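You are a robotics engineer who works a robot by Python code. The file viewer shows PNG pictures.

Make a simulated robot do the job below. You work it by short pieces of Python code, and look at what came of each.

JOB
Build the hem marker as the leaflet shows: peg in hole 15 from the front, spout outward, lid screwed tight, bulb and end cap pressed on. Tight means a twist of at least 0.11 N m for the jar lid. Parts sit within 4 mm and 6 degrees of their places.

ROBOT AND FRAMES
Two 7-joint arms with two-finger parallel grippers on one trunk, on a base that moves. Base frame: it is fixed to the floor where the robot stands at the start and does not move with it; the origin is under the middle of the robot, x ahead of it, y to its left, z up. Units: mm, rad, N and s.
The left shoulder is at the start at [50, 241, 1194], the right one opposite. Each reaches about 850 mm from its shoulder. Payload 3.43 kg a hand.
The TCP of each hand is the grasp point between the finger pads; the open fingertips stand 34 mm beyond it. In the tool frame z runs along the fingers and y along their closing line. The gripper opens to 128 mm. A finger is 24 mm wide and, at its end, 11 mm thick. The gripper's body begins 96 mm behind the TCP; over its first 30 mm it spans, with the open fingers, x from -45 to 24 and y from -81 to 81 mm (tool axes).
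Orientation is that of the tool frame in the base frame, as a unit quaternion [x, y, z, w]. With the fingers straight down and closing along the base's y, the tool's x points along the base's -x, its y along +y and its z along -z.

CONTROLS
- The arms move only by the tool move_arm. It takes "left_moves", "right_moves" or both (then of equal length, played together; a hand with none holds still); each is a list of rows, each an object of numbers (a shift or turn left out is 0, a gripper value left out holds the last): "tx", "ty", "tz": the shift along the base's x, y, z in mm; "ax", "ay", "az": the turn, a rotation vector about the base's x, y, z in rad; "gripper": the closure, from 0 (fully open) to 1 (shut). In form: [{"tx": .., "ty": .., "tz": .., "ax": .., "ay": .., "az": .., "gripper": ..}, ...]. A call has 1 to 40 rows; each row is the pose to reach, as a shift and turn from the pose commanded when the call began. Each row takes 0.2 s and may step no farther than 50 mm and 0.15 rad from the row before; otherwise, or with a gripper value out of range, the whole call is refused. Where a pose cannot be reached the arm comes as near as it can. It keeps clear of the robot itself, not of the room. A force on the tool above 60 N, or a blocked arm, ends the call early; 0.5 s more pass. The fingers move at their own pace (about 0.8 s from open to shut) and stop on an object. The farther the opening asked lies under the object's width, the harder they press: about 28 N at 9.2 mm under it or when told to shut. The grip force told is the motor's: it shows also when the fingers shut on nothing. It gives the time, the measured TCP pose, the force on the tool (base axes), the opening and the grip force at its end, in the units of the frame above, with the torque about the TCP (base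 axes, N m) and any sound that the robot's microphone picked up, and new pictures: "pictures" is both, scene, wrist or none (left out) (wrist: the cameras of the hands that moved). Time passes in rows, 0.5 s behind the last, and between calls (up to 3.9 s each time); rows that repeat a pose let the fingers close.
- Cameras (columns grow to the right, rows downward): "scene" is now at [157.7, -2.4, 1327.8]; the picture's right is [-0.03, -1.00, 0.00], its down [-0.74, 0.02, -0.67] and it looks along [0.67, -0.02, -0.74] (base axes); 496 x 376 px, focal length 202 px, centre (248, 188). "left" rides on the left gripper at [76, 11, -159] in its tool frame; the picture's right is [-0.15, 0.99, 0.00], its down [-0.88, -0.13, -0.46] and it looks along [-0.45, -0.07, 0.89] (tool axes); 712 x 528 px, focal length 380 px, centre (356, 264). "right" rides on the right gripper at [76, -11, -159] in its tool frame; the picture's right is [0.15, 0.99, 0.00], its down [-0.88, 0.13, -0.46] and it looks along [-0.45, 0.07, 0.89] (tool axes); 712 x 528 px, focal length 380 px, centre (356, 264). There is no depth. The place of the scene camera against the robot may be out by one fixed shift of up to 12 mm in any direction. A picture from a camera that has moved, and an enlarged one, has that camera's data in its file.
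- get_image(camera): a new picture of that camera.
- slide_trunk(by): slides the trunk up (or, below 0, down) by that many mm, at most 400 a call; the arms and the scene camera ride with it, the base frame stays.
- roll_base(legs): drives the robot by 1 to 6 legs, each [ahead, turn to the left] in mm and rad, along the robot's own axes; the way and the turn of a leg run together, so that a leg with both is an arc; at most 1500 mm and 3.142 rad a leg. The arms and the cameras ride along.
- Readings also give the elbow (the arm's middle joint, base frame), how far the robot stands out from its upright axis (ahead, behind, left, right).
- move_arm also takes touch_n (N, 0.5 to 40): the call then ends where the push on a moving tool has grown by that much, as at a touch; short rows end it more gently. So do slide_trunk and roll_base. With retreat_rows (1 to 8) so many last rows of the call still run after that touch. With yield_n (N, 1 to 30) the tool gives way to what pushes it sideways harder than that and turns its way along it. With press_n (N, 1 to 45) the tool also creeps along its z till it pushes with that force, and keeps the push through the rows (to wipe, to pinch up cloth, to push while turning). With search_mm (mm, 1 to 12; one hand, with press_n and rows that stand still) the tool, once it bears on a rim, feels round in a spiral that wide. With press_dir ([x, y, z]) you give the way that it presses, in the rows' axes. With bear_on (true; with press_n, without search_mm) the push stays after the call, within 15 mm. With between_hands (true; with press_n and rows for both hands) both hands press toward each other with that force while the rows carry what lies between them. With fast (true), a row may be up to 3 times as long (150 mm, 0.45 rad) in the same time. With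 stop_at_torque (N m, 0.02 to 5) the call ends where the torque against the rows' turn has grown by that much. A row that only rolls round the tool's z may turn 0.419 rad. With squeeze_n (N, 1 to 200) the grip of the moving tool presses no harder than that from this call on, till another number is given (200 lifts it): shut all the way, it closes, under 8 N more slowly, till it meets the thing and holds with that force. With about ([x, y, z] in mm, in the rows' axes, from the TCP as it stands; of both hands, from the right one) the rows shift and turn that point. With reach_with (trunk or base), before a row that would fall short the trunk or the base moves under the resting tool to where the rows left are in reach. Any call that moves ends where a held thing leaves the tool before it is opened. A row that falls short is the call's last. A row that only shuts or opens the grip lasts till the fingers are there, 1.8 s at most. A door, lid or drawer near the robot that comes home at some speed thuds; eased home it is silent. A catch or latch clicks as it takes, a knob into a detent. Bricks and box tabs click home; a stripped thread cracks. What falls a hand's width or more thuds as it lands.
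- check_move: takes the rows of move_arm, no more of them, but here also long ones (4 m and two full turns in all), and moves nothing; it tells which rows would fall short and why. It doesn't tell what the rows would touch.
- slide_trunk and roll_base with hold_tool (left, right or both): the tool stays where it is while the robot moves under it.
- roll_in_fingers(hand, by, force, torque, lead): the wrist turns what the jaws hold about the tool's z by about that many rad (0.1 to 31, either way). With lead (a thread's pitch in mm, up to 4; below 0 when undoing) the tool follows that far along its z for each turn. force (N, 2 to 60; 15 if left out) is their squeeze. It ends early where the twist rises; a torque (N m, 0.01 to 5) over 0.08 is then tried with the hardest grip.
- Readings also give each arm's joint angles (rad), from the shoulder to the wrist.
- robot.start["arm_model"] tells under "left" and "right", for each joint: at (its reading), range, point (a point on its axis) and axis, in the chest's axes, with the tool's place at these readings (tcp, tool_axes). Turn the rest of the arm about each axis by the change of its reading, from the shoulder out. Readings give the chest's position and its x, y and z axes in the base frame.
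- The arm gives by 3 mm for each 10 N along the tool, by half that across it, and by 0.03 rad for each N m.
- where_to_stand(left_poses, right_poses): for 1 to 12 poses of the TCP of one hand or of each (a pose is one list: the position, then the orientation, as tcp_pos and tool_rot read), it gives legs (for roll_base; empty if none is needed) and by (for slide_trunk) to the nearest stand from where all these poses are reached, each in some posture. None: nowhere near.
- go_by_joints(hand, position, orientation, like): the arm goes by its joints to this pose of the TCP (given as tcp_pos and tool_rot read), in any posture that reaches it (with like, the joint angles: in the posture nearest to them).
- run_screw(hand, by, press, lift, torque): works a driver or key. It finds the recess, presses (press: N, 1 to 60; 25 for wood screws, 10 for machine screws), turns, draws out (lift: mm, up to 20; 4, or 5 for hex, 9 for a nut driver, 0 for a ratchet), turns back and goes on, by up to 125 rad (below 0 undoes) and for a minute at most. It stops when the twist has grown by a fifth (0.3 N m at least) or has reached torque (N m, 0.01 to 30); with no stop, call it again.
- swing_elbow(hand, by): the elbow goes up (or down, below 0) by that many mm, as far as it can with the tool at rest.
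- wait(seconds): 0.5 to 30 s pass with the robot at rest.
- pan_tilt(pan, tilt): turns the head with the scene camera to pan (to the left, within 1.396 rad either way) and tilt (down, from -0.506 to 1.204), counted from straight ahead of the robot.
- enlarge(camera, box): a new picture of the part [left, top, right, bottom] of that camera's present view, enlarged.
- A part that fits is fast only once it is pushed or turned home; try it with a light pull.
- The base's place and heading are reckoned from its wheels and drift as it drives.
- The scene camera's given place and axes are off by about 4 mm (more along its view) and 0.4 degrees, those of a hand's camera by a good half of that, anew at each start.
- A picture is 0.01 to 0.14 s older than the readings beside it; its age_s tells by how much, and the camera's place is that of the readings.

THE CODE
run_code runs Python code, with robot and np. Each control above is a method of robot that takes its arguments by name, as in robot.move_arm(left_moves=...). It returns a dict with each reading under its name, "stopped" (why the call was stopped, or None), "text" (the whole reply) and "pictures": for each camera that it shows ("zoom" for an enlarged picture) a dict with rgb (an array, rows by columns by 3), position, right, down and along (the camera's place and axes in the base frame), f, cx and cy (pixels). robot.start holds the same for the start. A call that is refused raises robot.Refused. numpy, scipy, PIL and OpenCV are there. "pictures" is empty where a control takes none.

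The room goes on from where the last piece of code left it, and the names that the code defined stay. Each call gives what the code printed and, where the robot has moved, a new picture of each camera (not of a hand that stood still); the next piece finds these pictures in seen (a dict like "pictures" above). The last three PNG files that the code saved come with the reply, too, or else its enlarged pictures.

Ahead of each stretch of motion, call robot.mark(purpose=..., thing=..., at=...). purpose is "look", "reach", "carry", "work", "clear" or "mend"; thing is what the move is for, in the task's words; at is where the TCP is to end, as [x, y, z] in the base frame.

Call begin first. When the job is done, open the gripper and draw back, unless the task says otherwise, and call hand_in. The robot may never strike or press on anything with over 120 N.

Request:
begin()

```text
The code runs in /workdir/runs/start0.
t: 0.0
left_tcp_pos: [421.6, 128.1, 1102.9]
left_tool_rot: [0.0, 1.0, 0.0, 0.0]
left_ft_force: [-0.2, 0.2, 0.1]
left_moment: [-0.02, -0.01, 0.01]
left_opening: 127.8
left_grip_force: 0.0
left_joint angles: [1.737, 0.572, -1.311, 1.782, -1.351, 1.878, -1.88]
left_elbow: [316.0, 394.2, 1244.9]
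right_tcp_pos: [326.8, -503.2, 1087.1]
right_tool_rot: [0.0, 1.0, 0.0, 0.0]
right_ft_force: [-0.6, 0.1, -0.6]
right_moment: [-0.03, 0.0, 0.03]
right_opening: 128.1
right_grip_force: 0.0
right_joint angles: [1.782, -0.166, 1.353, 1.836, 1.299, 1.752, 1.422]
right_elbow: [349.6, -207.0, 1263.0]
trunk travel left (down, up): [-365.0, 36.0]
robot x, y, heading: [1.9, 1.1, -0.0]
stands out: [467.0, 280.0, 458.0, 584.0]
chest position: [0.1, 0.7, 1194.0]
chest axes: [[1.0, 0.0, 0.0], [0.0, 1.0, 0.0], [0.0, 0.0, 1.0]]
head pan, tilt: [-0.028, 0.836]
at 0 s; pictures: scene, right, left
```

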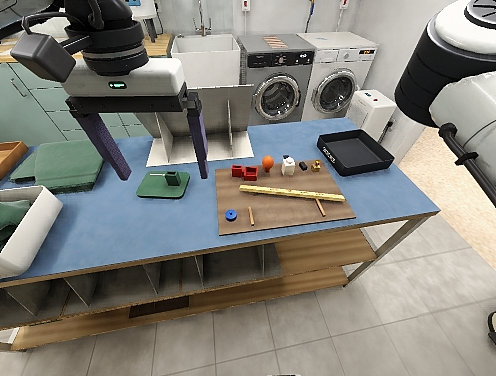

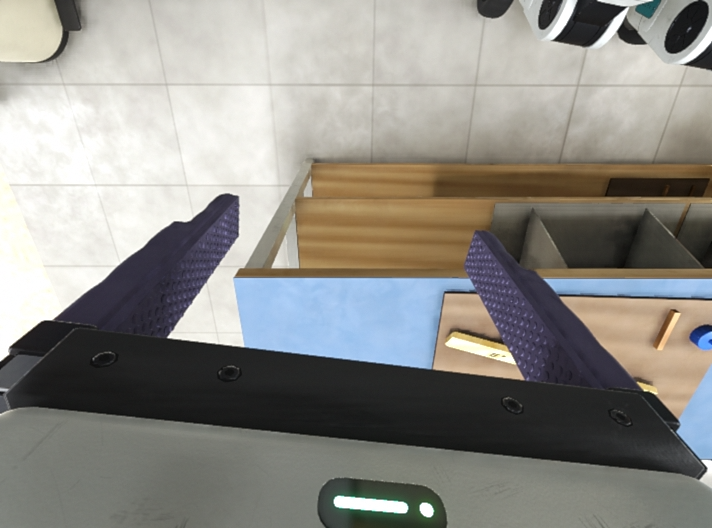

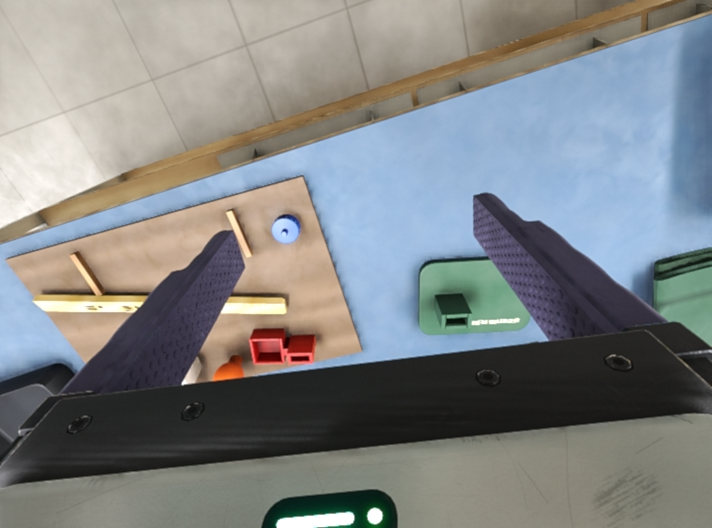

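```python
from PIL import Image
def sv(p,name): Image.fromarray(p['rgb']).save(name)
r=robot.enlarge(camera='scene',box=[205,140,365,245]); z1=r['pictures']['zoom']; sv(z1,'z1.png'); print(r['text'])
r=robot.enlarge(camera='scene',box=[125,75,265,205]); z2=r['pictures']['zoom']; sv(z2,'z2.png')
print({k:v for k,v in z1.items() if k!='rgb'}, z1['rgb'].shape)
print(robot.start.keys()); print(robot.start['arm_model'])
```

```text
3.10 times; it has an f, cx and cy of its own
{'position': array([ 157.7,   -2.4, 1327.8]), 'right': array([-0.0279, -0.9996,  0.    ]), 'down': array([-0.7421,  0.0207, -0.6699]), 'along': array([ 0.6697, -0.0187, -0.7424]), 'f': 626.0, 'cx': 133.3, 'cy': 174.1, 'age_s': 0.109} (376, 496, 3)
dict_keys(['stopped', 'text', 't', 'left_tcp_pos', 'left_tool_rot', 'left_ft_force', 'left_moment', 'left_opening', 'left_grip_force', 'left_joint angles', 'left_elbow', 'right_tcp_pos', 'right_tool_rot', 'right_ft_force', 'right_moment', 'right_opening', 'right_grip_force', 'right_joint angles', 'right_elbow', 'trunk travel left (down, up)', 'robot x, y, heading', 'stands out', 'chest position', 'chest axes', 'head pan, tilt', 'pictures', 'arm_model'])
{'left': {'at': [1.73713, 0.57282, -1.31074, 1.78216, -1.35158, 1.87885, -1.87937], 'range': [[-1.15192, 2.96706], [-0.40143, 2.56563], [-2.56563, 2.56563], [0.03491, 2.51327], [-2.86234, 2.86234], [-2.00713, 2.00713], [-3.00197, 3.00197]], 'point': [[50.0, 176.7, 0.0], [50.0, 241.1, 0.0], [127.1, 291.6, 12.9], [316.4, 392.9, 49.9], [362.4, 313.0, 83.2], [421.5, 127.8, 145.2], [421.5, 127.8, 90.2]], 'axis': [[0.0, -1.0, 0.0], [-0.1655, 0.0, 0.9862], [-0.8288, -0.5421, -0.1391], [0.2974, -0.2161, -0.93], [-0.2896, 0.9077, -0.3036], [0.9527, 0.304, 0.0001], [-0.0002, 0.0004, 1.0]], 'slides': [False, False, False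, False, False, False, False], 'tcp': [421.5, 127.7, -90.8], 'tool_axes': [[-1.0, -0.0004, -0.0002], [-0.0004, 1.0, -0.0004], [0.0002, -0.0004, -1.0]]}, 'right': {'at': [1.7825, -0.16493, 1.3535, 1.83609, 1.29887, 1.75318, 1.42209], 'range': [[-1.15192, 2.96706], [-0.40143, 2.56563], [-2.56563, 2.56563], [0.03491, 2.51327], [-2.86234, 2.86234], [-2.00713, 2.00713], [-3.00197, 3.00197]], 'point': [[50.0, -176.8, 0.0], [50.0, -241.2, 0.0], [139.7, -225.9, 19.3], [351.2, -209.5, 69.1], [356.4, -304.7, 91.8], [326.8, -503.2, 128.9], [326.8, -503.2, 73.9]], 'axis': [[0.0, -1.0, 0.0], [0.2101, 0.0, -0.9777], [0.9644, 0.1642, 0.2072], [0.2397, -0.2127, -0.9473], [-0.1453, -0.9726, 0.1816], [0.989, -0.1478, 0.0], [-0.0001, -0.0002, -1.0]], 'slides': [False, False, False, False, False, False, False], 'tcp': [326.8, -503.2, -107.1], 'tool_axes': [[-1.0, -0.0005, 0.0001], [-0.0005, 1.0, -0.0002], [-0.0001, -0.0002, -1.0]]}}
at 0 s; pictures: z1.png, z2.png
```

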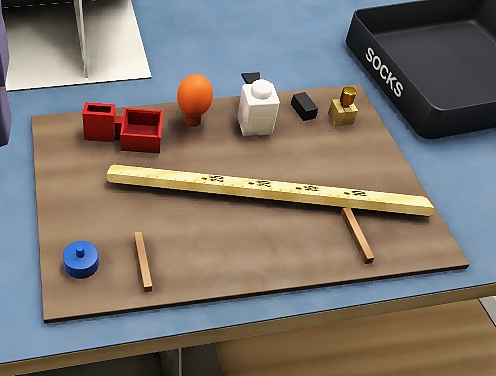

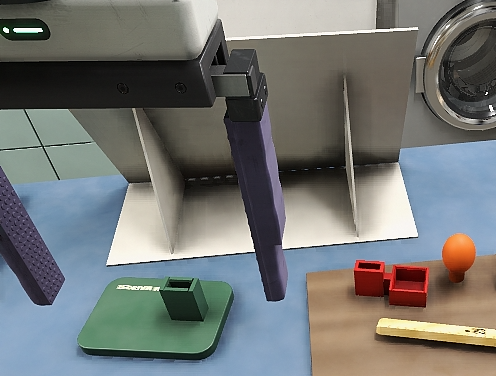

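```python
def zoom(cam,box,name):
    r=robot.enlarge(camera=cam,box=list(box)); p=r['pictures']['zoom']; sv(p,name); return p
a=zoom('scene',[225,145,295,195],'z1.png')
b=zoom('scene',[275,145,335,190],'z2.png')
c=zoom('scene',[255,175,325,225],'z3.png')
```

```text
at 0 s; pictures: z1.png, z2.png, z3.png
```

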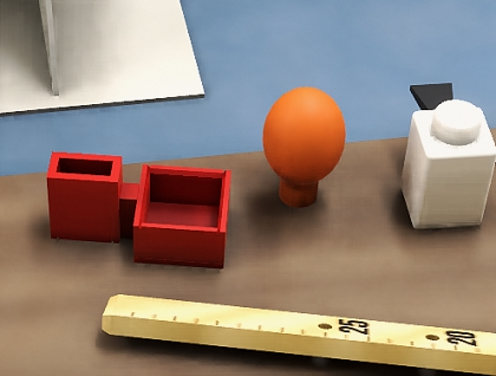

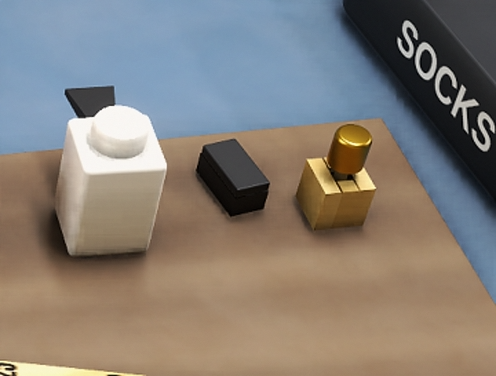

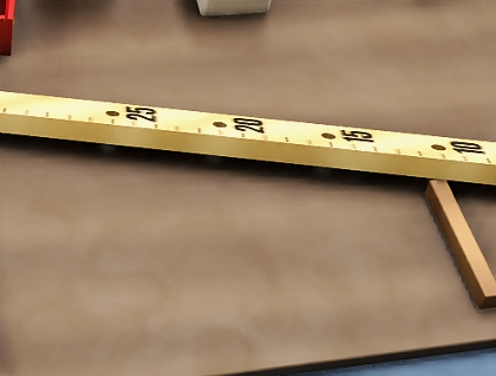

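```python
a=zoom('left',[400,240,560,360],'z1.png')
b=zoom('left',[200,280,340,390],'z2.png')
c=zoom('left',[10,230,170,350],'z3.png')
```

```text
at 0 s; pictures: z1.png, z2.png, z3.png
```

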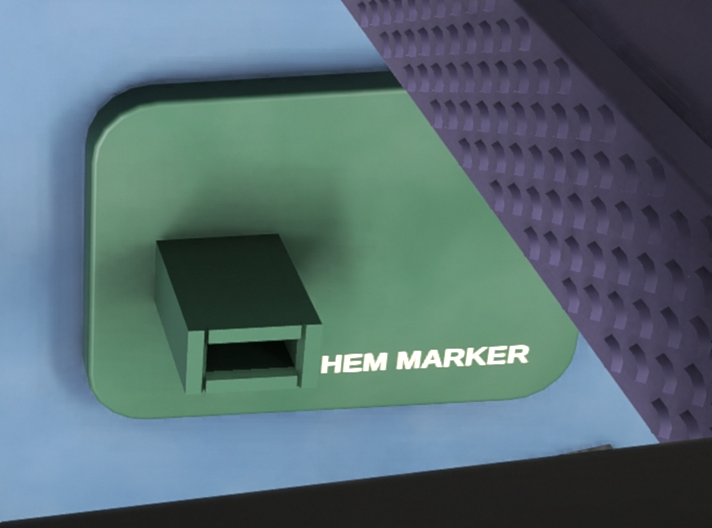

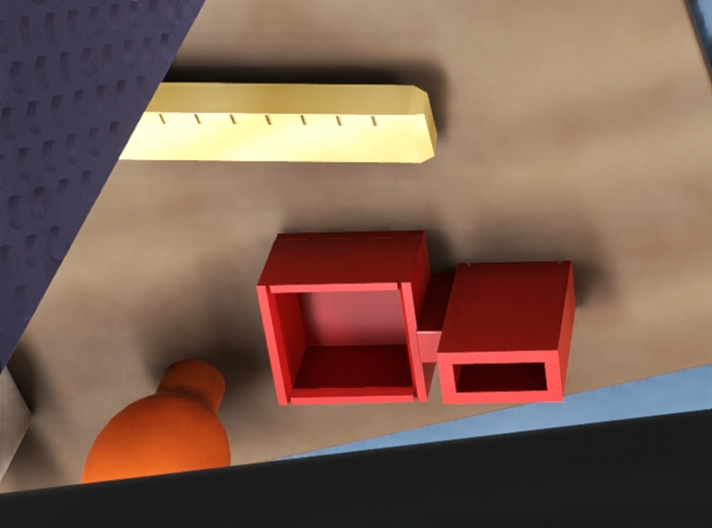

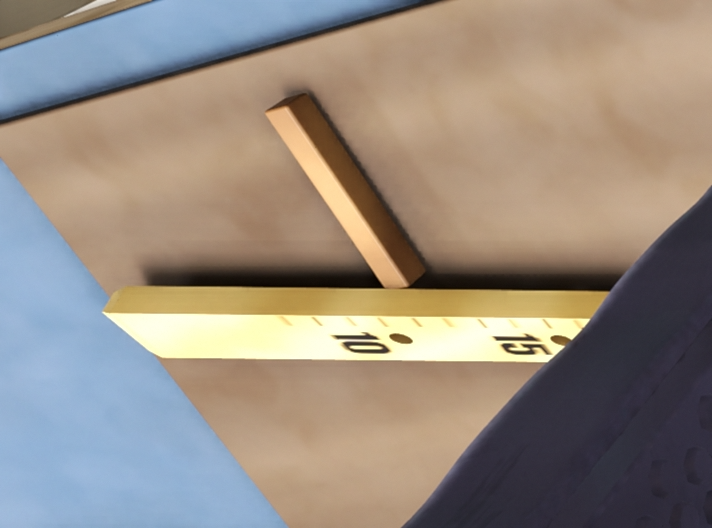

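```python
import numpy as np, cv2
from scipy.spatial.transform import Rotation as R
np.set_printoptions(precision=3,suppress=True,linewidth=150)
def ray(p,u,v):
    d=np.array(p['along'])+np.array(p['right'])*(u-p['cx'])/p['f']+np.array(p['down'])*(v-p['cy'])/p['f']
    return np.array(p['position'],float), d/np.linalg.norm(d)
def onz(p,u,v,z):
    o,d=ray(p,u,v); return o+d*(z-o[2])/d[2]
def tri(*obs):
    A=np.zeros((3,3));b=np.zeros(3);rs=[]
    for p,u,v in obs:
        o,d=ray(p,u,v);M=np.eye(3)-np.outer(d,d);A+=M;b+=M@o;rs.append((o,M))
    x=np.linalg.solve(A,b); return x,[round(float(np.linalg.norm(M@(x-o))),1) for o,M in rs]
def proj(p,X):
    d=np.array(X,float)-np.array(p['position']); z=d@np.array(p['along'])
    return np.stack([p['cx']+p['f']*(d@np.array(p['right']))/z,p['cy']+p['f']*(d@np.array(p['down']))/z],-1)
S0=robot.start['pictures']['scene'];L0=robot.start['pictures']['left'];R0=robot.start['pictures']['right']
La,Lb,Lc=a,b,c
print('board near-left',tri((z1,44,320),(L0,303,177)))
print('board near-right',tri((z1,468,265),(L0,6,259),(R0,444,293)))
print('board far-left',tri((z1,31,116),(L0,360,351)))
print('table corner',tri((S0,440,210),(R0,235,278)))
print('socket top',tri((z2,167,278),(La,319,387)),tri((z2,193,290),(La,188,331)))
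print('sleeve top',tri((z1,83,103),(Lb,563,401)))
print('lid',tri((z1,81,247),(L0,284,232)))
for n,(u,v) in dict(a=(107,265),b=(418,236),c=(398,163),d=(128,184)).items(): print(n,onz(z2,u,v,835))
print(onz(S0,345,118,830),onz(S0,0,282,830))
q=zoom('scene',[130,60,280,175],'z1.png')
q=zoom('scene',[248,0,496,188],'z2.png')
q=zoom('scene',[0,0,248,188],'z3.png')
```

```text
board near-left (array([441.569,  65.914, 826.421]), [5.4, 5.4])
board near-right (array([ 501.284, -354.658,  801.813]), [6.5, 5.4, 2.1])
board far-left (array([681.422,  95.845, 852.681]), [3.7, 3.7])
table corner (array([ 529.405, -643.189,  787.057]), [1.0, 1.0])
socket top (array([633.55 , 237.197, 892.131]), [4.2, 4.2]) (array([604.353, 201.125, 900.783]), [3.5, 3.5])
sleeve top (array([669.471,  35.934, 881.064]), [3.5, 3.5])
lid (array([495.09 ,  34.636, 858.273]), [2.4, 2.4])
a [717.099 351.876 835.   ]
b [763.227 -41.389 835.   ]
c [937.918 -19.158 835.   ]
d [893.703 375.703 835.   ]
[1049.185 -496.276  830.   ] [326.955 573.065 830.   ]
at 0 s; pictures: z1.png, z2.png, z3.png
```

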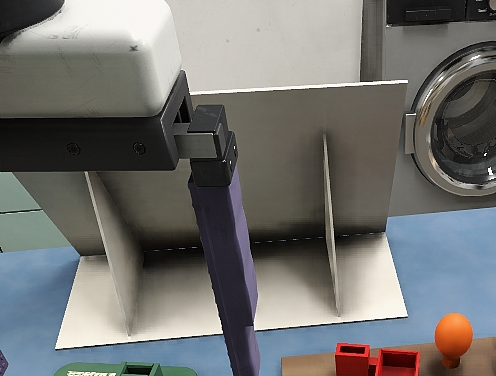

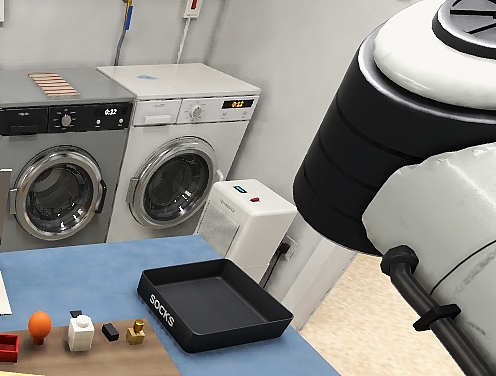

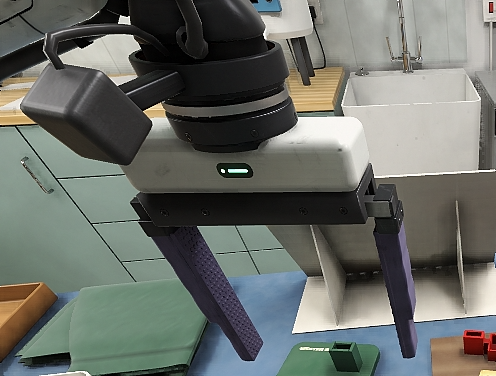

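```python
robot.mark(purpose='look',thing='way round the table to the leaflet',at=[326.8,-503.2,1087.1])
r=robot.pan_tilt(pan=-0.95,tilt=0.75); S1=r['pictures']['scene']
Image.fromarray(S1['rgb']).resize((992,752),Image.LANCZOS).save('z1.png')
for n,(u,v) in dict(wall1=(398,167),wall2=(496,240),dehum1=(378,150),wm=(320,125),wm2=(250,127),leg=(345,287),obj=(490,325)).items(): print(n,onz(S0,u,v,0))
for n,(u,v) in dict(leg=(312,161),obj=(72,30),obj2=(40,62),door=(0,183),door2=(50,310),wheel=(495,15)).items(): print(n,onz(R0,u,v,0))
```

```text
wall1 [ 1590.972 -1509.37      0.   ]
wall2 [  802.49  -1803.704     0.   ]
dehum1 [ 1862.718 -1437.715     0.   ]
wm [2376.592 -952.452    0.   ]
wm2 [2355.034  -88.107    0.   ]
leg [ 520.268 -608.462    0.   ]
obj [  304.909 -1336.661     0.   ]
leg [ 531.779 -617.642    0.   ]
obj [  270.976 -1316.832     0.   ]
obj2 [  366.96  -1423.332     0.   ]
door [  757.427 -1634.943     0.   ]
door2 [ 1259.578 -1579.063     0.   ]
wheel [  61.133 -157.011    0.   ]
at 2 s; pictures: scene, z1.png
```

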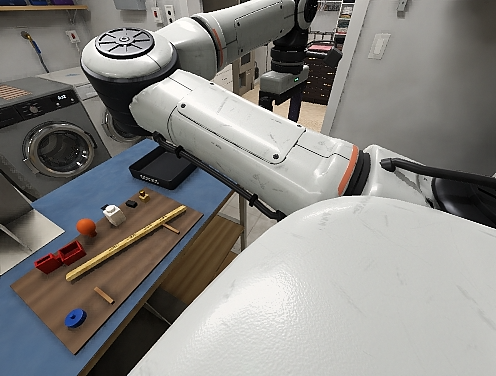

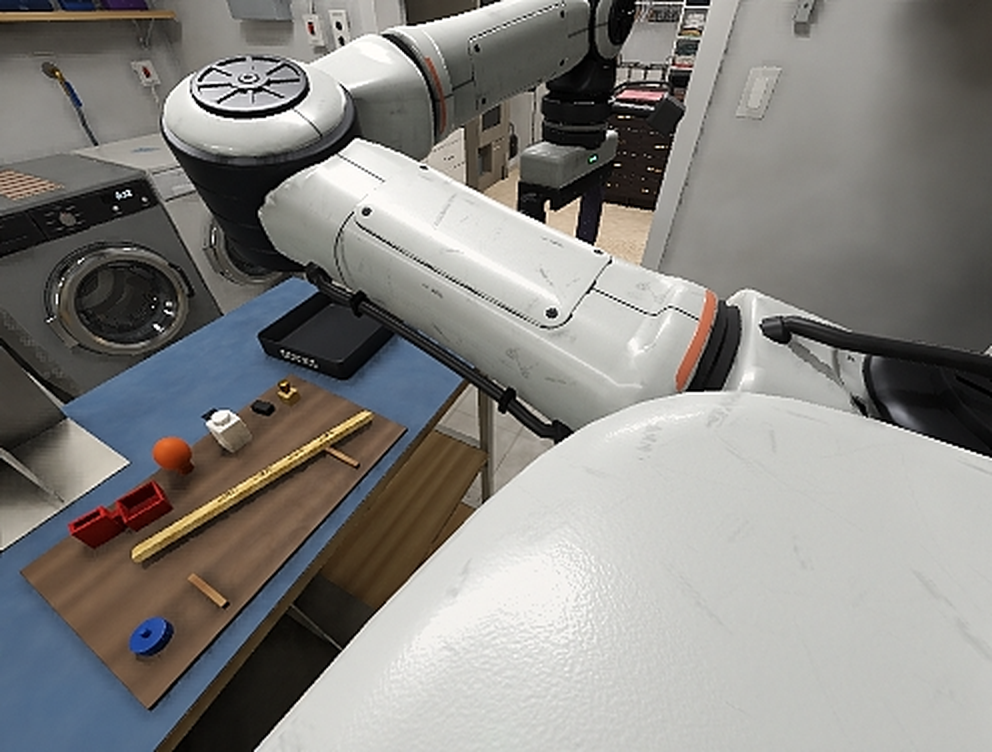

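```python
def onplane(p,u,v,p0,n):
    o,d=ray(p,u,v); return o+d*((np.array(p0)-o)@n)/(d@n)
print('L0/R0 only: board corner',tri((L0,6,259),(R0,444,293)))
print('stick end',tri((L0,229,211),(R0,676,311)),tri((L0,247,257),(R0,661,349)))
for zt in (815,835):
    A=onz(z2,107,265,zt);D=onz(z2,128,184,zt);B=onz(z2,418,236,zt);C=onz(z2,398,163,zt)
    ey=(A-B)/np.linalg.norm(A-B); ex=np.cross(ey,[0,0,1])
    P=onplane(z2,70,110,D,ey); v=P-D; lean=np.arctan2(-v@ex,v[2])
    n=ex*np.cos(lean)+np.array([0,0,1])*np.sin(lean)
    T=onplane(z2,418,28,C,n)
    print(zt,A,B,C,D,'P',P,'lean',np.degrees(lean),'top right',T,(T-C)@ey,np.linalg.norm(T-C))
q=zoom('scene',[130,180,162,208],'z1.png')
q=zoom('scene',[55,190,195,335],'z2.png')
q=zoom('right',[430,280,712,400],'z3.png')
```

```text
L0/R0 only: board corner (array([ 499.598, -358.104,  805.411]), [0.9, 0.9])
stick end (array([476.154, -39.898, 812.547]), [0.7, 0.7]) (array([537.663, -32.811, 818.359]), [1.3, 1.3])
815 [739.802 366.254 815.   ] [787.802 -42.971 815.   ] [969.583 -19.838 815.   ] [923.573 391.048 815.   ] P [839.599 381.198 977.435] lean 27.497661726815412 top right [ 839.393  -40.023 1067.932] -4.880663751801736 285.18717189896887
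835 [717.099 351.876 835.   ] [763.227 -41.389 835.   ] [937.918 -19.158 835.   ] [893.703 375.703 835.   ] P [813.004 366.237 991.1  ] lean 27.497661726815405 top right [ 812.806  -38.556 1078.068] -4.690310251341477 274.0644272851244
at 2 s; pictures: z1.png, z2.png, z3.png
```

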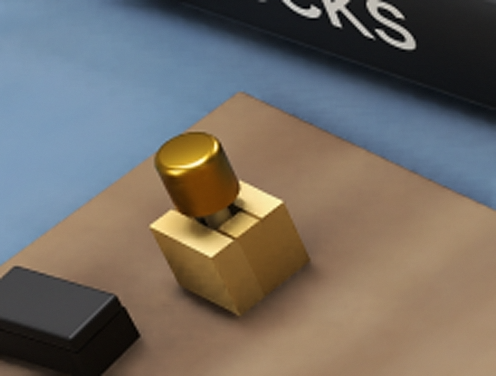

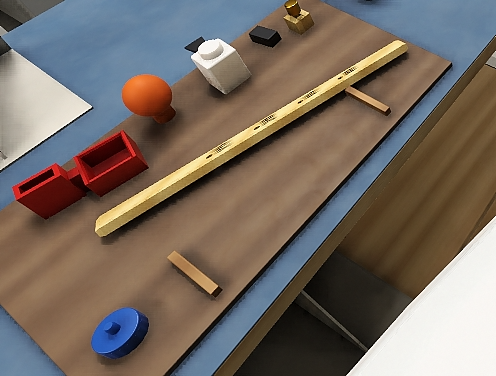

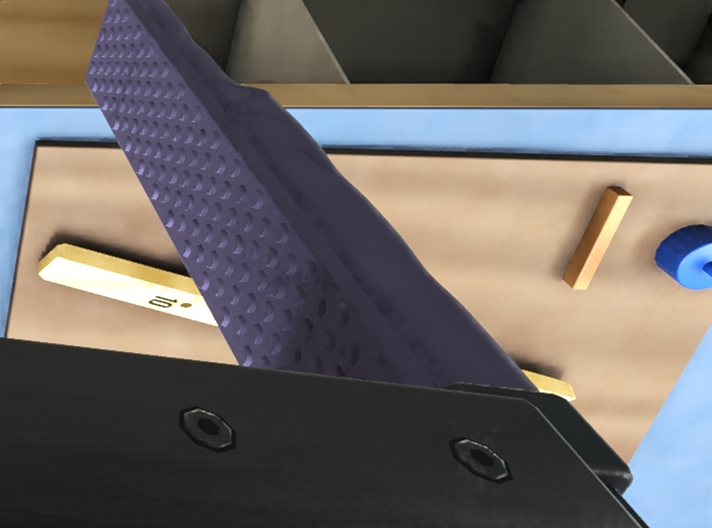

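```python
import time, pickle
SZ={'scene':(496,376,202.),'left':(712,528,380.),'right':(712,528,380.)}
def mosaic(cam,box,k=4):
    W,H,_=SZ[cam]; tw,th=W//k,H//k
    l,t,r_,b_=box; nx=int(np.ceil((r_-l)/tw)); ny=int(np.ceil((b_-t)/th))
    l=int(max(0,min(l,W-nx*tw))); t=int(max(0,min(t,H-ny*th)))
    img=np.zeros((ny*H,nx*W,3),np.uint8); out=None
    for j in range(ny):
        for i in range(nx):
            p=robot.enlarge(camera=cam,box=[l+i*tw,t+j*th,l+(i+1)*tw,t+(j+1)*th])['pictures']['zoom']
            img[j*H:(j+1)*H,i*W:(i+1)*W]=p['rgb']
            if out is None: out={kk:vv for kk,vv in p.items() if kk!='rgb'}
    out['rgb']=img; out['cam']=cam; return out
t0=time.time()
ML0=mosaic('left',[0,132,712,396]); MR0=mosaic('right',[178,132,712,396]); MS1=mosaic('scene',[0,94,248,376])
print(time.time()-t0)
for m,n in ((ML0,'z1'),(MR0,'z2'),(MS1,'z3')): sv(m,n+'.png'); print(m['rgb'].shape,m['f'],m['cx'],m['cy'],m['position'])
```

```text
17.28350043296814
(1056, 2848, 3) 1520.8 1424.0 528.0 [ 345.6  138.8 1261.7]
(1056, 2136, 3) 1520.8 712.0 528.0 [ 249.7 -515.8 1245.6]
(1128, 992, 3) 807.8 992.0 376.0 [ 124.   -75.2 1335.7]
at 2 s; pictures: z3.png
```

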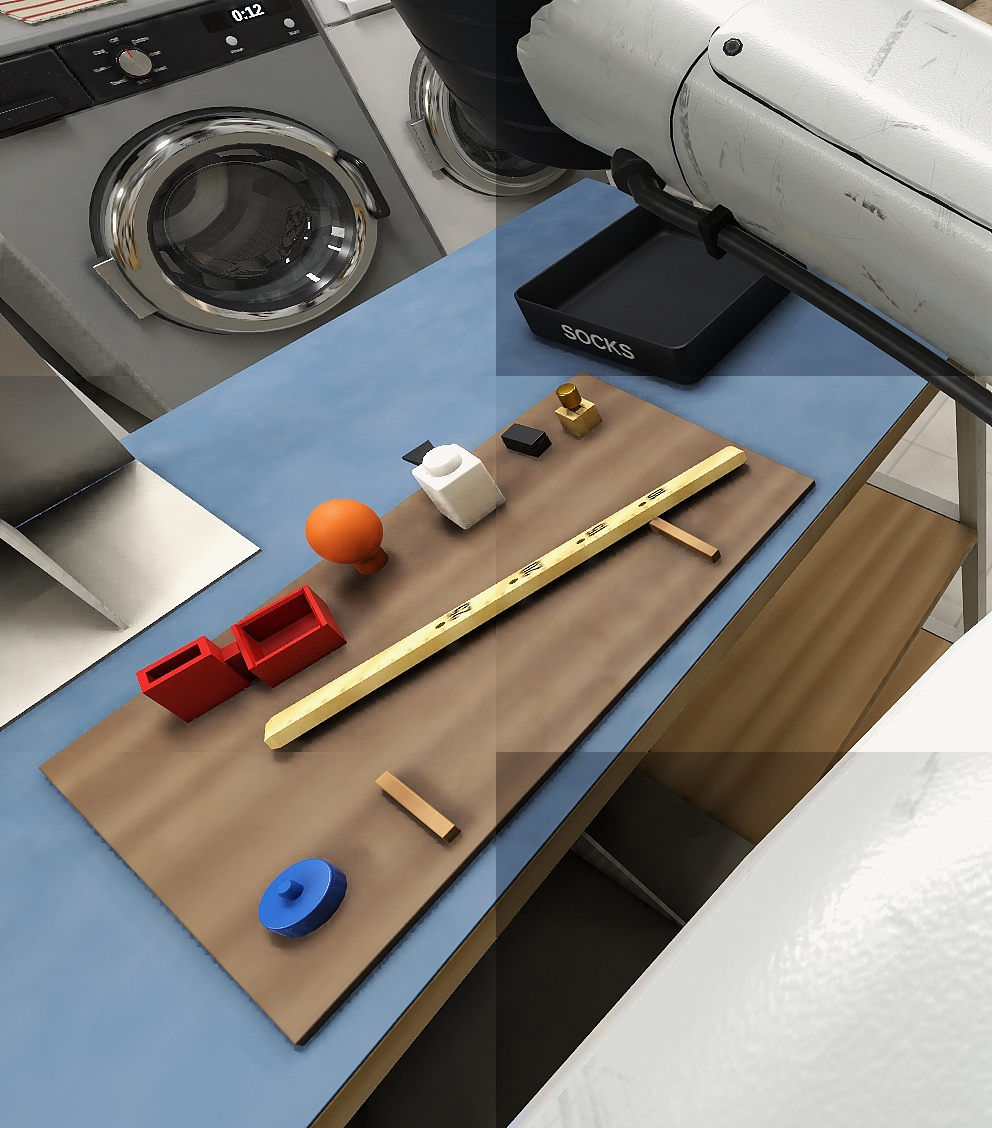

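```python
q=zoom('right',[440,0,712,200],'z1.png')
def show(p,name,box=None,maxw=1100,pts=None,segs=None,grid=True):
    im=p['rgb']; H,W=im.shape[:2]
    l,t,r_,b_=(0,0,W,H) if box is None else [int(round(x)) for x in box]
    l=max(l,0);t=max(t,0);r_=min(r_,W);b_=min(b_,H)
    s=min(maxw/(r_-l),900/(b_-t)); o=cv2.resize(im[t:b_,l:r_],None,fx=s,fy=s,interpolation=cv2.INTER_CUBIC if s>1 else cv2.INTER_AREA).copy()
    f=lambda uv:(int(round(((uv[0]-l)*s-0.5)*16)),int(round(((uv[1]-t)*s-0.5)*16)))
    if grid:
        st=[x for x in (10,20,50,100,200,500) if x*s>=70][0]
        for u in range((l//st+1)*st,r_,st): x=int((u-l)*s); cv2.line(o,(x,0),(x,10),(255,0,255),1); cv2.putText(o,str(u),(x-12,22),0,0.4,(255,0,255),1)
        for v in range((t//st+1)*st,b_,st): y=int((v-t)*s); cv2.line(o,(0,y),(10,y),(255,0,255),1); cv2.putText(o,str(v),(12,y+4),0,0.4,(255,0,255),1)
    if pts is not None:
        for X in pts: cv2.circle(o,f(proj(p,X)),48,(0,255,255),1,cv2.LINE_AA,4)
    if segs is not None:
        for X,Y in segs: cv2.line(o,f(proj(p,X)),f(proj(p,Y)),(0,255,255),1,cv2.LINE_AA,4)
    Image.fromarray(o).save(name); return (l,t,s)
print(show(ML0,'z2.png',[0,100,1500,1056]))
print(show(MR0,'z3.png',[1000,500,2136,1056]))
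print(robot.where_to_stand(right_poses=[[730,-230,845,0,1,0,0],[680,0,850,0,1,0,0]],left_poses=[[640,228,1230,0,1,0,0],[680,0,850,0,1,0,0]])['text'])
```

```text
(0, 100, 0.7333333333333333)
(1000, 500, 0.9683098591549296)
legs: None
by: None
at 2 s; pictures: scene, z1.png, z2.png, z3.png
```

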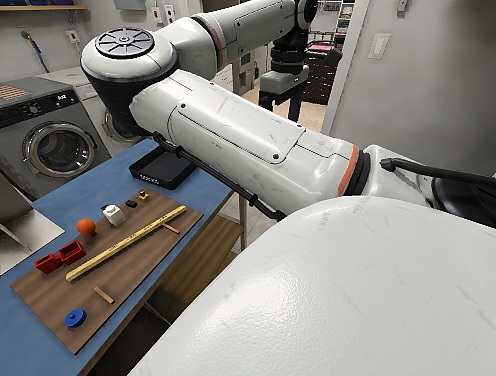

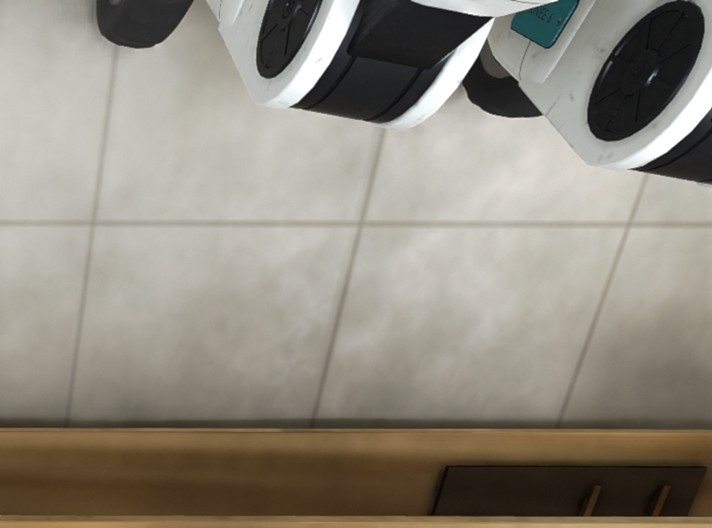

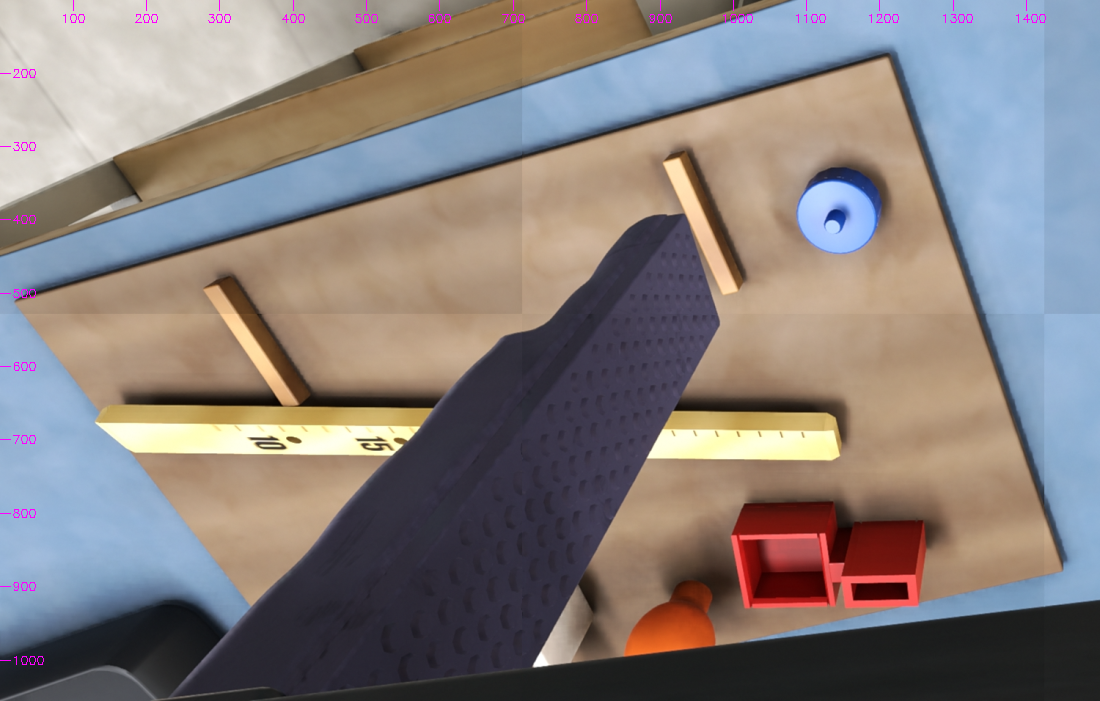

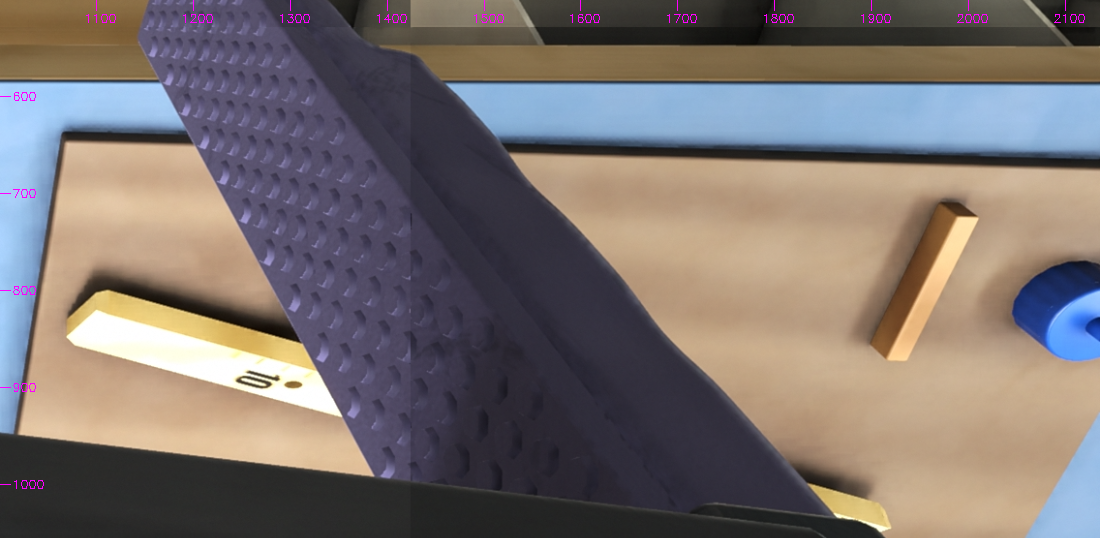

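```python
def sheet(items,name,rad=22,cell=176,cols=6):
    rows=int(np.ceil(len(items)/cols)); o=np.zeros((rows*cell,cols*cell,3),np.uint8); s=cell/(2*rad)
    for k,(p,u,v,lab) in enumerate(items):
        M=np.array([[s,0,cell/2-0.5-s*(u-0.5)],[0,s,cell/2-0.5-s*(v-0.5)]])
        c=cv2.warpAffine(p['rgb'],M,(cell,cell),flags=cv2.INTER_CUBIC); h=cell//2
        for a_,b_ in (((h-14,h),(h-5,h)),((h+5,h),(h+14,h)),((h,h-14),(h,h-5)),((h,h+5),(h,h+14))): cv2.line(c,a_,b_,(0,255,255),1)
        cv2.putText(c,lab,(2,12),0,0.42,(255,0,255),1); cv2.rectangle(c,(0,0),(cell-1,cell-1),(255,255,255),1)
        o[(k//cols)*cell:(k//cols+1)*cell,(k%cols)*cell:(k%cols+1)*cell]=c
    Image.fromarray(o).save(name)
fl=lambda x,y:(x/0.73333,100+y/0.73333); fr=lambda x,y:(1000+x/0.96831,500+y/0.96831)
V0=dict(L=ML0,R=MR0,S1=MS1,Sa=z1,Sb=z2,La=La,Lb=Lb)
OB={'matNL':dict(L=fl(889,57),S1=(296,1043),Sa=(44,319.5)),
'matNR':dict(L=fl(14,302),R=fr(64,140),S1=(815,481),Sa=(468.5,265)),
'matFL':dict(L=fl(1061,571),S1=(39,768),Sa=(31,116),Sb=(307,273)),
's1n':dict(L=fl(671.5,157),R=fr(968,217),S1=(451,830),Sa=(147,287)),
's1f':dict(L=fl(730.5,293),R=fr(897,360),S1=(381,776),Sa=(138,232.5)),
's2n':dict(L=fl(212,284.5),S1=(716,553),Sa=(370.5,258.5)),
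'h10':dict(L=fl(293,440),R=fr(293,384),S1=(642,504.5)),
'slvFL':dict(Lb=(563,401),S1=(137,672),Sa=(84,102.5)),
'slvNR':dict(Lb=(438,352),S1=(212,653),Sa=(114,113)),
'crNR':dict(Lb=(258,286),S1=(328,623),Sa=(160,137.5)),
'nip':dict(L=fl(832.5,226.5),S1=(287,888),Sa=(80,247.5)),
'sockFL':dict(La=(319,387),Sb=(167,278)),
'sockNR':dict(La=(188,331),Sb=(193,290.5))}
sheet([(V0[c],u,v,n+' '+c) for n,d in OB.items() for c,(u,v) in d.items()],'z1.png',rad=20,cell=140,cols=8)
```

```text
at 2 s; pictures: z1.png
```

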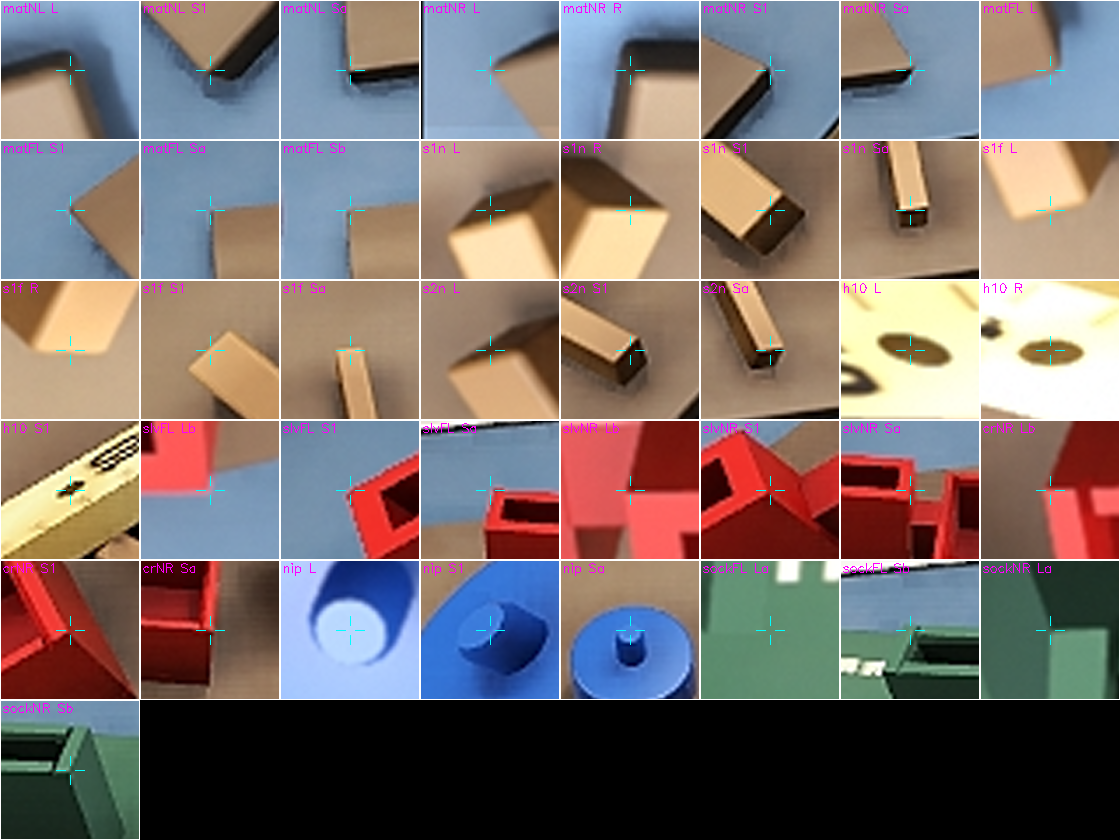

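```python
from scipy.optimize import least_squares
def adj(n,c,du,dv): u,v=OB[n][c]; OB[n][c]=(u+du,v+dv)
for a_ in [('s1n','S1',-2,.3),('s1n','Sa',.9,-.9),('s2n','S1',-.9,-.3),('s2n','Sa',-.3,-.6),('slvFL','S1',-.6,1.4),('slvFL','Sa',.6,.6),('slvNR','S1',-3,-5),('crNR','S1',0,.9),('crNR','Sa',.9,0),('nip','S1',-2,-1.4),('nip','Sa',-.3,1.7)]: adj(*a_)
CAMOF=dict(L='left',La='left',Lb='left',R='right',S1='scene',Sa='scene',Sb='scene')
def corr(p,e,shift=np.zeros(3)):
    A=np.stack([p['right'],p['down'],p['along']],1); q=dict(p)
    q['position']=np.array(p['position'])+A@e[:3]+shift; A2=A@R.from_rotvec(e[3:]).as_matrix()
    q['right'],q['down'],q['along']=A2.T; return q
names=list(OB)
def res(x):
    E=dict(left=x[0:6],right=x[6:12],scene=x[12:18]); sh=x[18:21]; P=x[21:].reshape(-1,3); out=[]
    C={c:corr(V0[c],E[CAMOF[c]],sh if CAMOF[c]=='scene' else np.zeros(3)) for c in V0}
    for n,X in zip(names,P):
        for c,uv in OB[n].items(): out+=list((proj(C[c],X)-uv)/(1.2 if CAMOF[c]!='scene' else 0.7))
    for c in ('left','right'): out+=list(E[c][:3]/1.8)+list(E[c][3:]/0.003)
    out+=list(E['scene'][:3]/[3,3,5])+list(E['scene'][3:]/0.005)+list(sh/7)
    out+=[(P[0,2]-P[1,2])/.3,(P[0,2]-P[2,2])/.3,(P[3,2]-P[4,2])/.3,(P[3,2]-P[5,2])/.3,(P[7,2]-P[8,2])/.3,(P[11,2]-P[12,2])/.3]
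    return np.array(out)
x0=np.r_[np.zeros(21),np.concatenate([tri(*[(V0[c],*uv) for c,uv in OB[n].items()])[0] for n in names])]
s=least_squares(res,x0,x_scale='jac'); x=s.x; print(s.cost,len(s.fun)-len(x)); print(x[:21].reshape(-1,3))
PT=dict(zip(names,x[21:].reshape(-1,3)))
for n in names: print(n,PT[n])
E=dict(left=x[0:6],right=x[6:12],scene=x[12:18]); SH=x[18:21]
def cc(p,cam): return corr(p,E[cam],SH if cam=='scene' else np.zeros(3))
show(MS1,'z1.png',[380,360,830,600]); show(MS1,'z2.png',[120,480,520,780])
```

```text
56.00184019909169 49
[[ 0.471  0.19   0.51 ]
 [ 0.002  0.005  0.004]
 [ 0.186 -0.078 -0.862]
 [-0.     0.    -0.003]
 [-1.061  1.186  1.527]
 [ 0.004  0.006 -0.003]
 [ 0.301 -7.895 -5.488]]
matNL [449.836  61.357 802.848]
matNR [ 499.813 -355.813  802.856]
matFL [726.78   94.444 802.92 ]
s1n [475.906 -36.046 813.541]
s1f [539.923 -28.257 813.621]
s2n [ 502.242 -254.41   813.476]
h10 [ 581.238 -250.128  819.053]
slvFL [701.759  27.11  845.95 ]
slvNR [680.58   -5.729 846.058]
crNR [660.183 -57.775 828.457]
nip [509.624  28.11  829.696]
sockFL [667.357 247.119 854.273]
sockNR [641.553 209.655 854.344]
at 2 s; pictures: z1.png, z2.png
```

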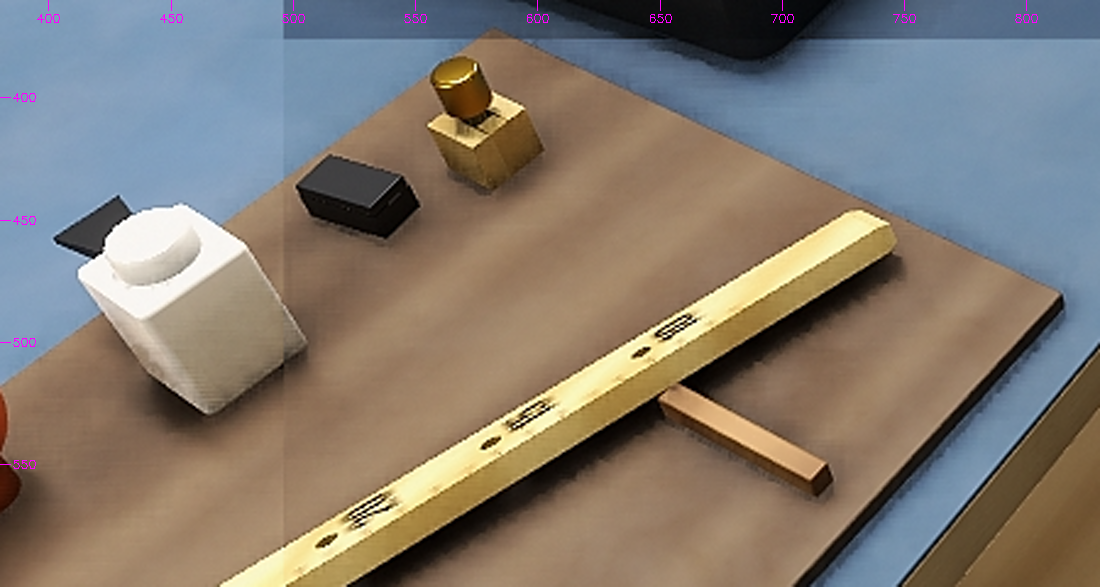

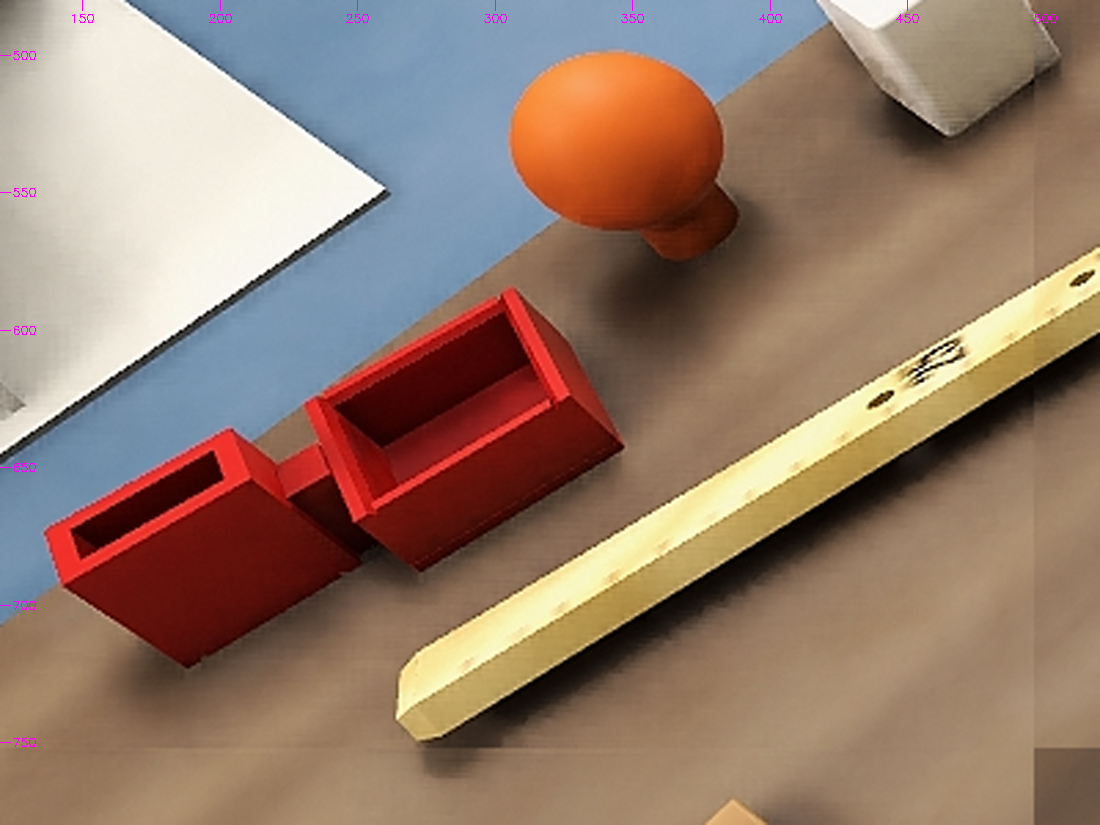

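```python
AM=robot.start['arm_model']
def rot(a,t):
    a=np.array(a,float);a/=np.linalg.norm(a);K=np.array([[0,-a[2],a[1]],[a[2],0,-a[0]],[-a[1],a[0],0]]);return np.eye(3)+np.sin(t)*K+(1-np.cos(t))*K@K
AMn={h:dict(at=np.array(m['at']),rg=np.array(m['range']),P=np.array(m['point']),A=np.array(m['axis'])/np.linalg.norm(m['axis'],axis=1)[:,None],tcp=np.array(m['tcp']),T=np.array(m['tool_axes']).T) for h,m in AM.items()}
def fk(h,q):
    m=AMn[h];Rm=np.eye(3);t=np.zeros(3);ps=[];ax=[]
    for i in range(7):
        ps.append(Rm@m['P'][i]+t);ax.append(Rm@m['A'][i])
        Ri=rot(m['A'][i],q[i]-m['at'][i]); t=t+Rm@(m['P'][i]-Ri@m['P'][i]); Rm=Rm@Ri
    return Rm@m['tcp']+t,Rm@m['T'],np.array(ps),np.array(ax)
def tochest(st,p,M):
    Rz=rot([0,0,1],st[2]); return Rz.T@(np.array(p,float)-[st[0],st[1],st[3]]),Rz.T@M
def ik(h,st,p,M,q0,it=60,center=0.0):
    p,M=tochest(st,p,M); m=AMn[h]; q=np.array(q0,float); lo,hi=m['rg'].T
    for k in range(it):
        x,T,ps,ax=fk(h,q); e=np.r_[(p-x)/300,R.from_matrix(M@T.T).as_rotvec()]
        if np.linalg.norm(e)<1e-3 and (center==0 or k>it-15): break
        J=np.vstack([np.cross(ax,x-ps).T/300,ax.T]); Ji=J.T@np.linalg.inv(J@J.T+1e-3*np.eye(6)); dq=Ji@e
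        if center and k<it-15: u=(2*q-lo-hi)/(hi-lo); dq+=(np.eye(7)-Ji@J)@(-center*u**5)
        q=np.clip(q+dq*min(1,0.35/max(np.abs(dq).max(),1e-9)),lo+0.02,hi-0.02)
    return q,float(np.linalg.norm(e))*300,float(np.minimum(q-lo,hi-q).min())
def ori(z,y):
    z=np.array(z,float);z/=np.linalg.norm(z);y=np.array(y,float);y-=z*(y@z);y/=np.linalg.norm(y);return np.stack([np.cross(y,z),y,z],1)
DOWN=ori([0,0,-1],[0,1,0]); X_,Y_,Z_=np.eye(3); rad=np.radians
def tool(yaw=0,pitch=0,roll=0):
    # pitch: fingers swung forward from straight down; yaw about vertical; roll about the fingers (degrees)
    return rot(Z_,rad(yaw))@rot(Y_,-rad(pitch))@DOWN@rot(Z_,rad(roll))
Q0={h:np.array(robot.start[h+'_joint angles']) for h in ('left','right')}
print(fk('left',Q0['left'])[0])
for y in (-60,-100,-140): print('knee',onplane(q,400,127,[0,y,0],Y_))
for y in (60,100,140): print('kneeL',onplane(q,640,170,[0,y,0],Y_))
print('wheel',onz(q,140,47,80),onz(q,520,116,80))
Lc0=cc(L0,'left'); print('table edge',onz(Lc0,712,12,799),onz(Lc0,400,112,799),onz(Lc0,0,243,799))
Sb=cc(z2,'scene'); zt=802
A=onz(Sb,107,265,zt);D=onz(Sb,128,184,zt);B=onz(Sb,418,236,zt);C=onz(Sb,398,163,zt)
ey=(A-B)/np.linalg.norm(A-B); ex=np.cross(ey,Z_); P=onplane(Sb,70,110,D,ey); v=P-D; lean=np.arctan2(-v@ex,v[2]); LN=ex*np.cos(lean)+Z_*np.sin(lean); T=onplane(Sb,418,28,C,LN)
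LC=(T+D)/2; print(A,B,C,D,T,np.degrees(lean),(T-C)@ey,LC,LN); LEAF=[C,D,D+T-C,T]
Lac=cc(La,'left')
print('plate',[onz(Lac,u,v,811) for u,v in [(150,103),(400,91),(95,160),(90,370),(140,417),(500,400),(577,340)]])
print('socket',[onz(Lac,u,v,854.3) for u,v in [(188,331),(321,324),(317,387),(187,393)]])
```

```text
[421.359 127.223 -90.931]
knee [144.419 -60.    385.209]
knee [ 153.658 -100.     460.715]
knee [ 162.898 -140.     536.221]
kneeL [156.307  60.    483.228]
kneeL [149.819 100.    430.267]
kneeL [143.331 140.    377.306]
wheel [  80.016 -181.919   80.   ] [ 79.793 217.976  80.   ]
table edge [347.483 510.545 799.   ] [395.269 184.956 799.   ] [ 477.564 -352.737  799.   ]
[749.337 359.029 802.   ] [800.735 -54.968 802.   ] [986.519 -31.792 802.   ] [936.036 384.227 802.   ] [ 846.118  -50.024 1061.566] 28.609790337495877 -0.7952126746051482 [891.077 167.101 931.783] [0.871 0.108 0.479]
plate [array([587.64 , 209.432, 811.   ]), array([594.942, 284.243, 811.   ]), array([604.793, 191.58 , 811.   ]), array([683.378, 184.324, 811.   ]), array([705.087, 199.459, 811.   ]), array([716.309, 318.419, 811.   ]), array([695.595, 342.416, 811.   ])]
socket [array([641.345, 209.469, 854.3  ]), array([644.785, 248.165, 854.3  ]), array([667.483, 246.737, 854.3  ]), array([663.777, 208.132, 854.3  ])]
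at 2 s; pictures: none, as the robot has not moved
```

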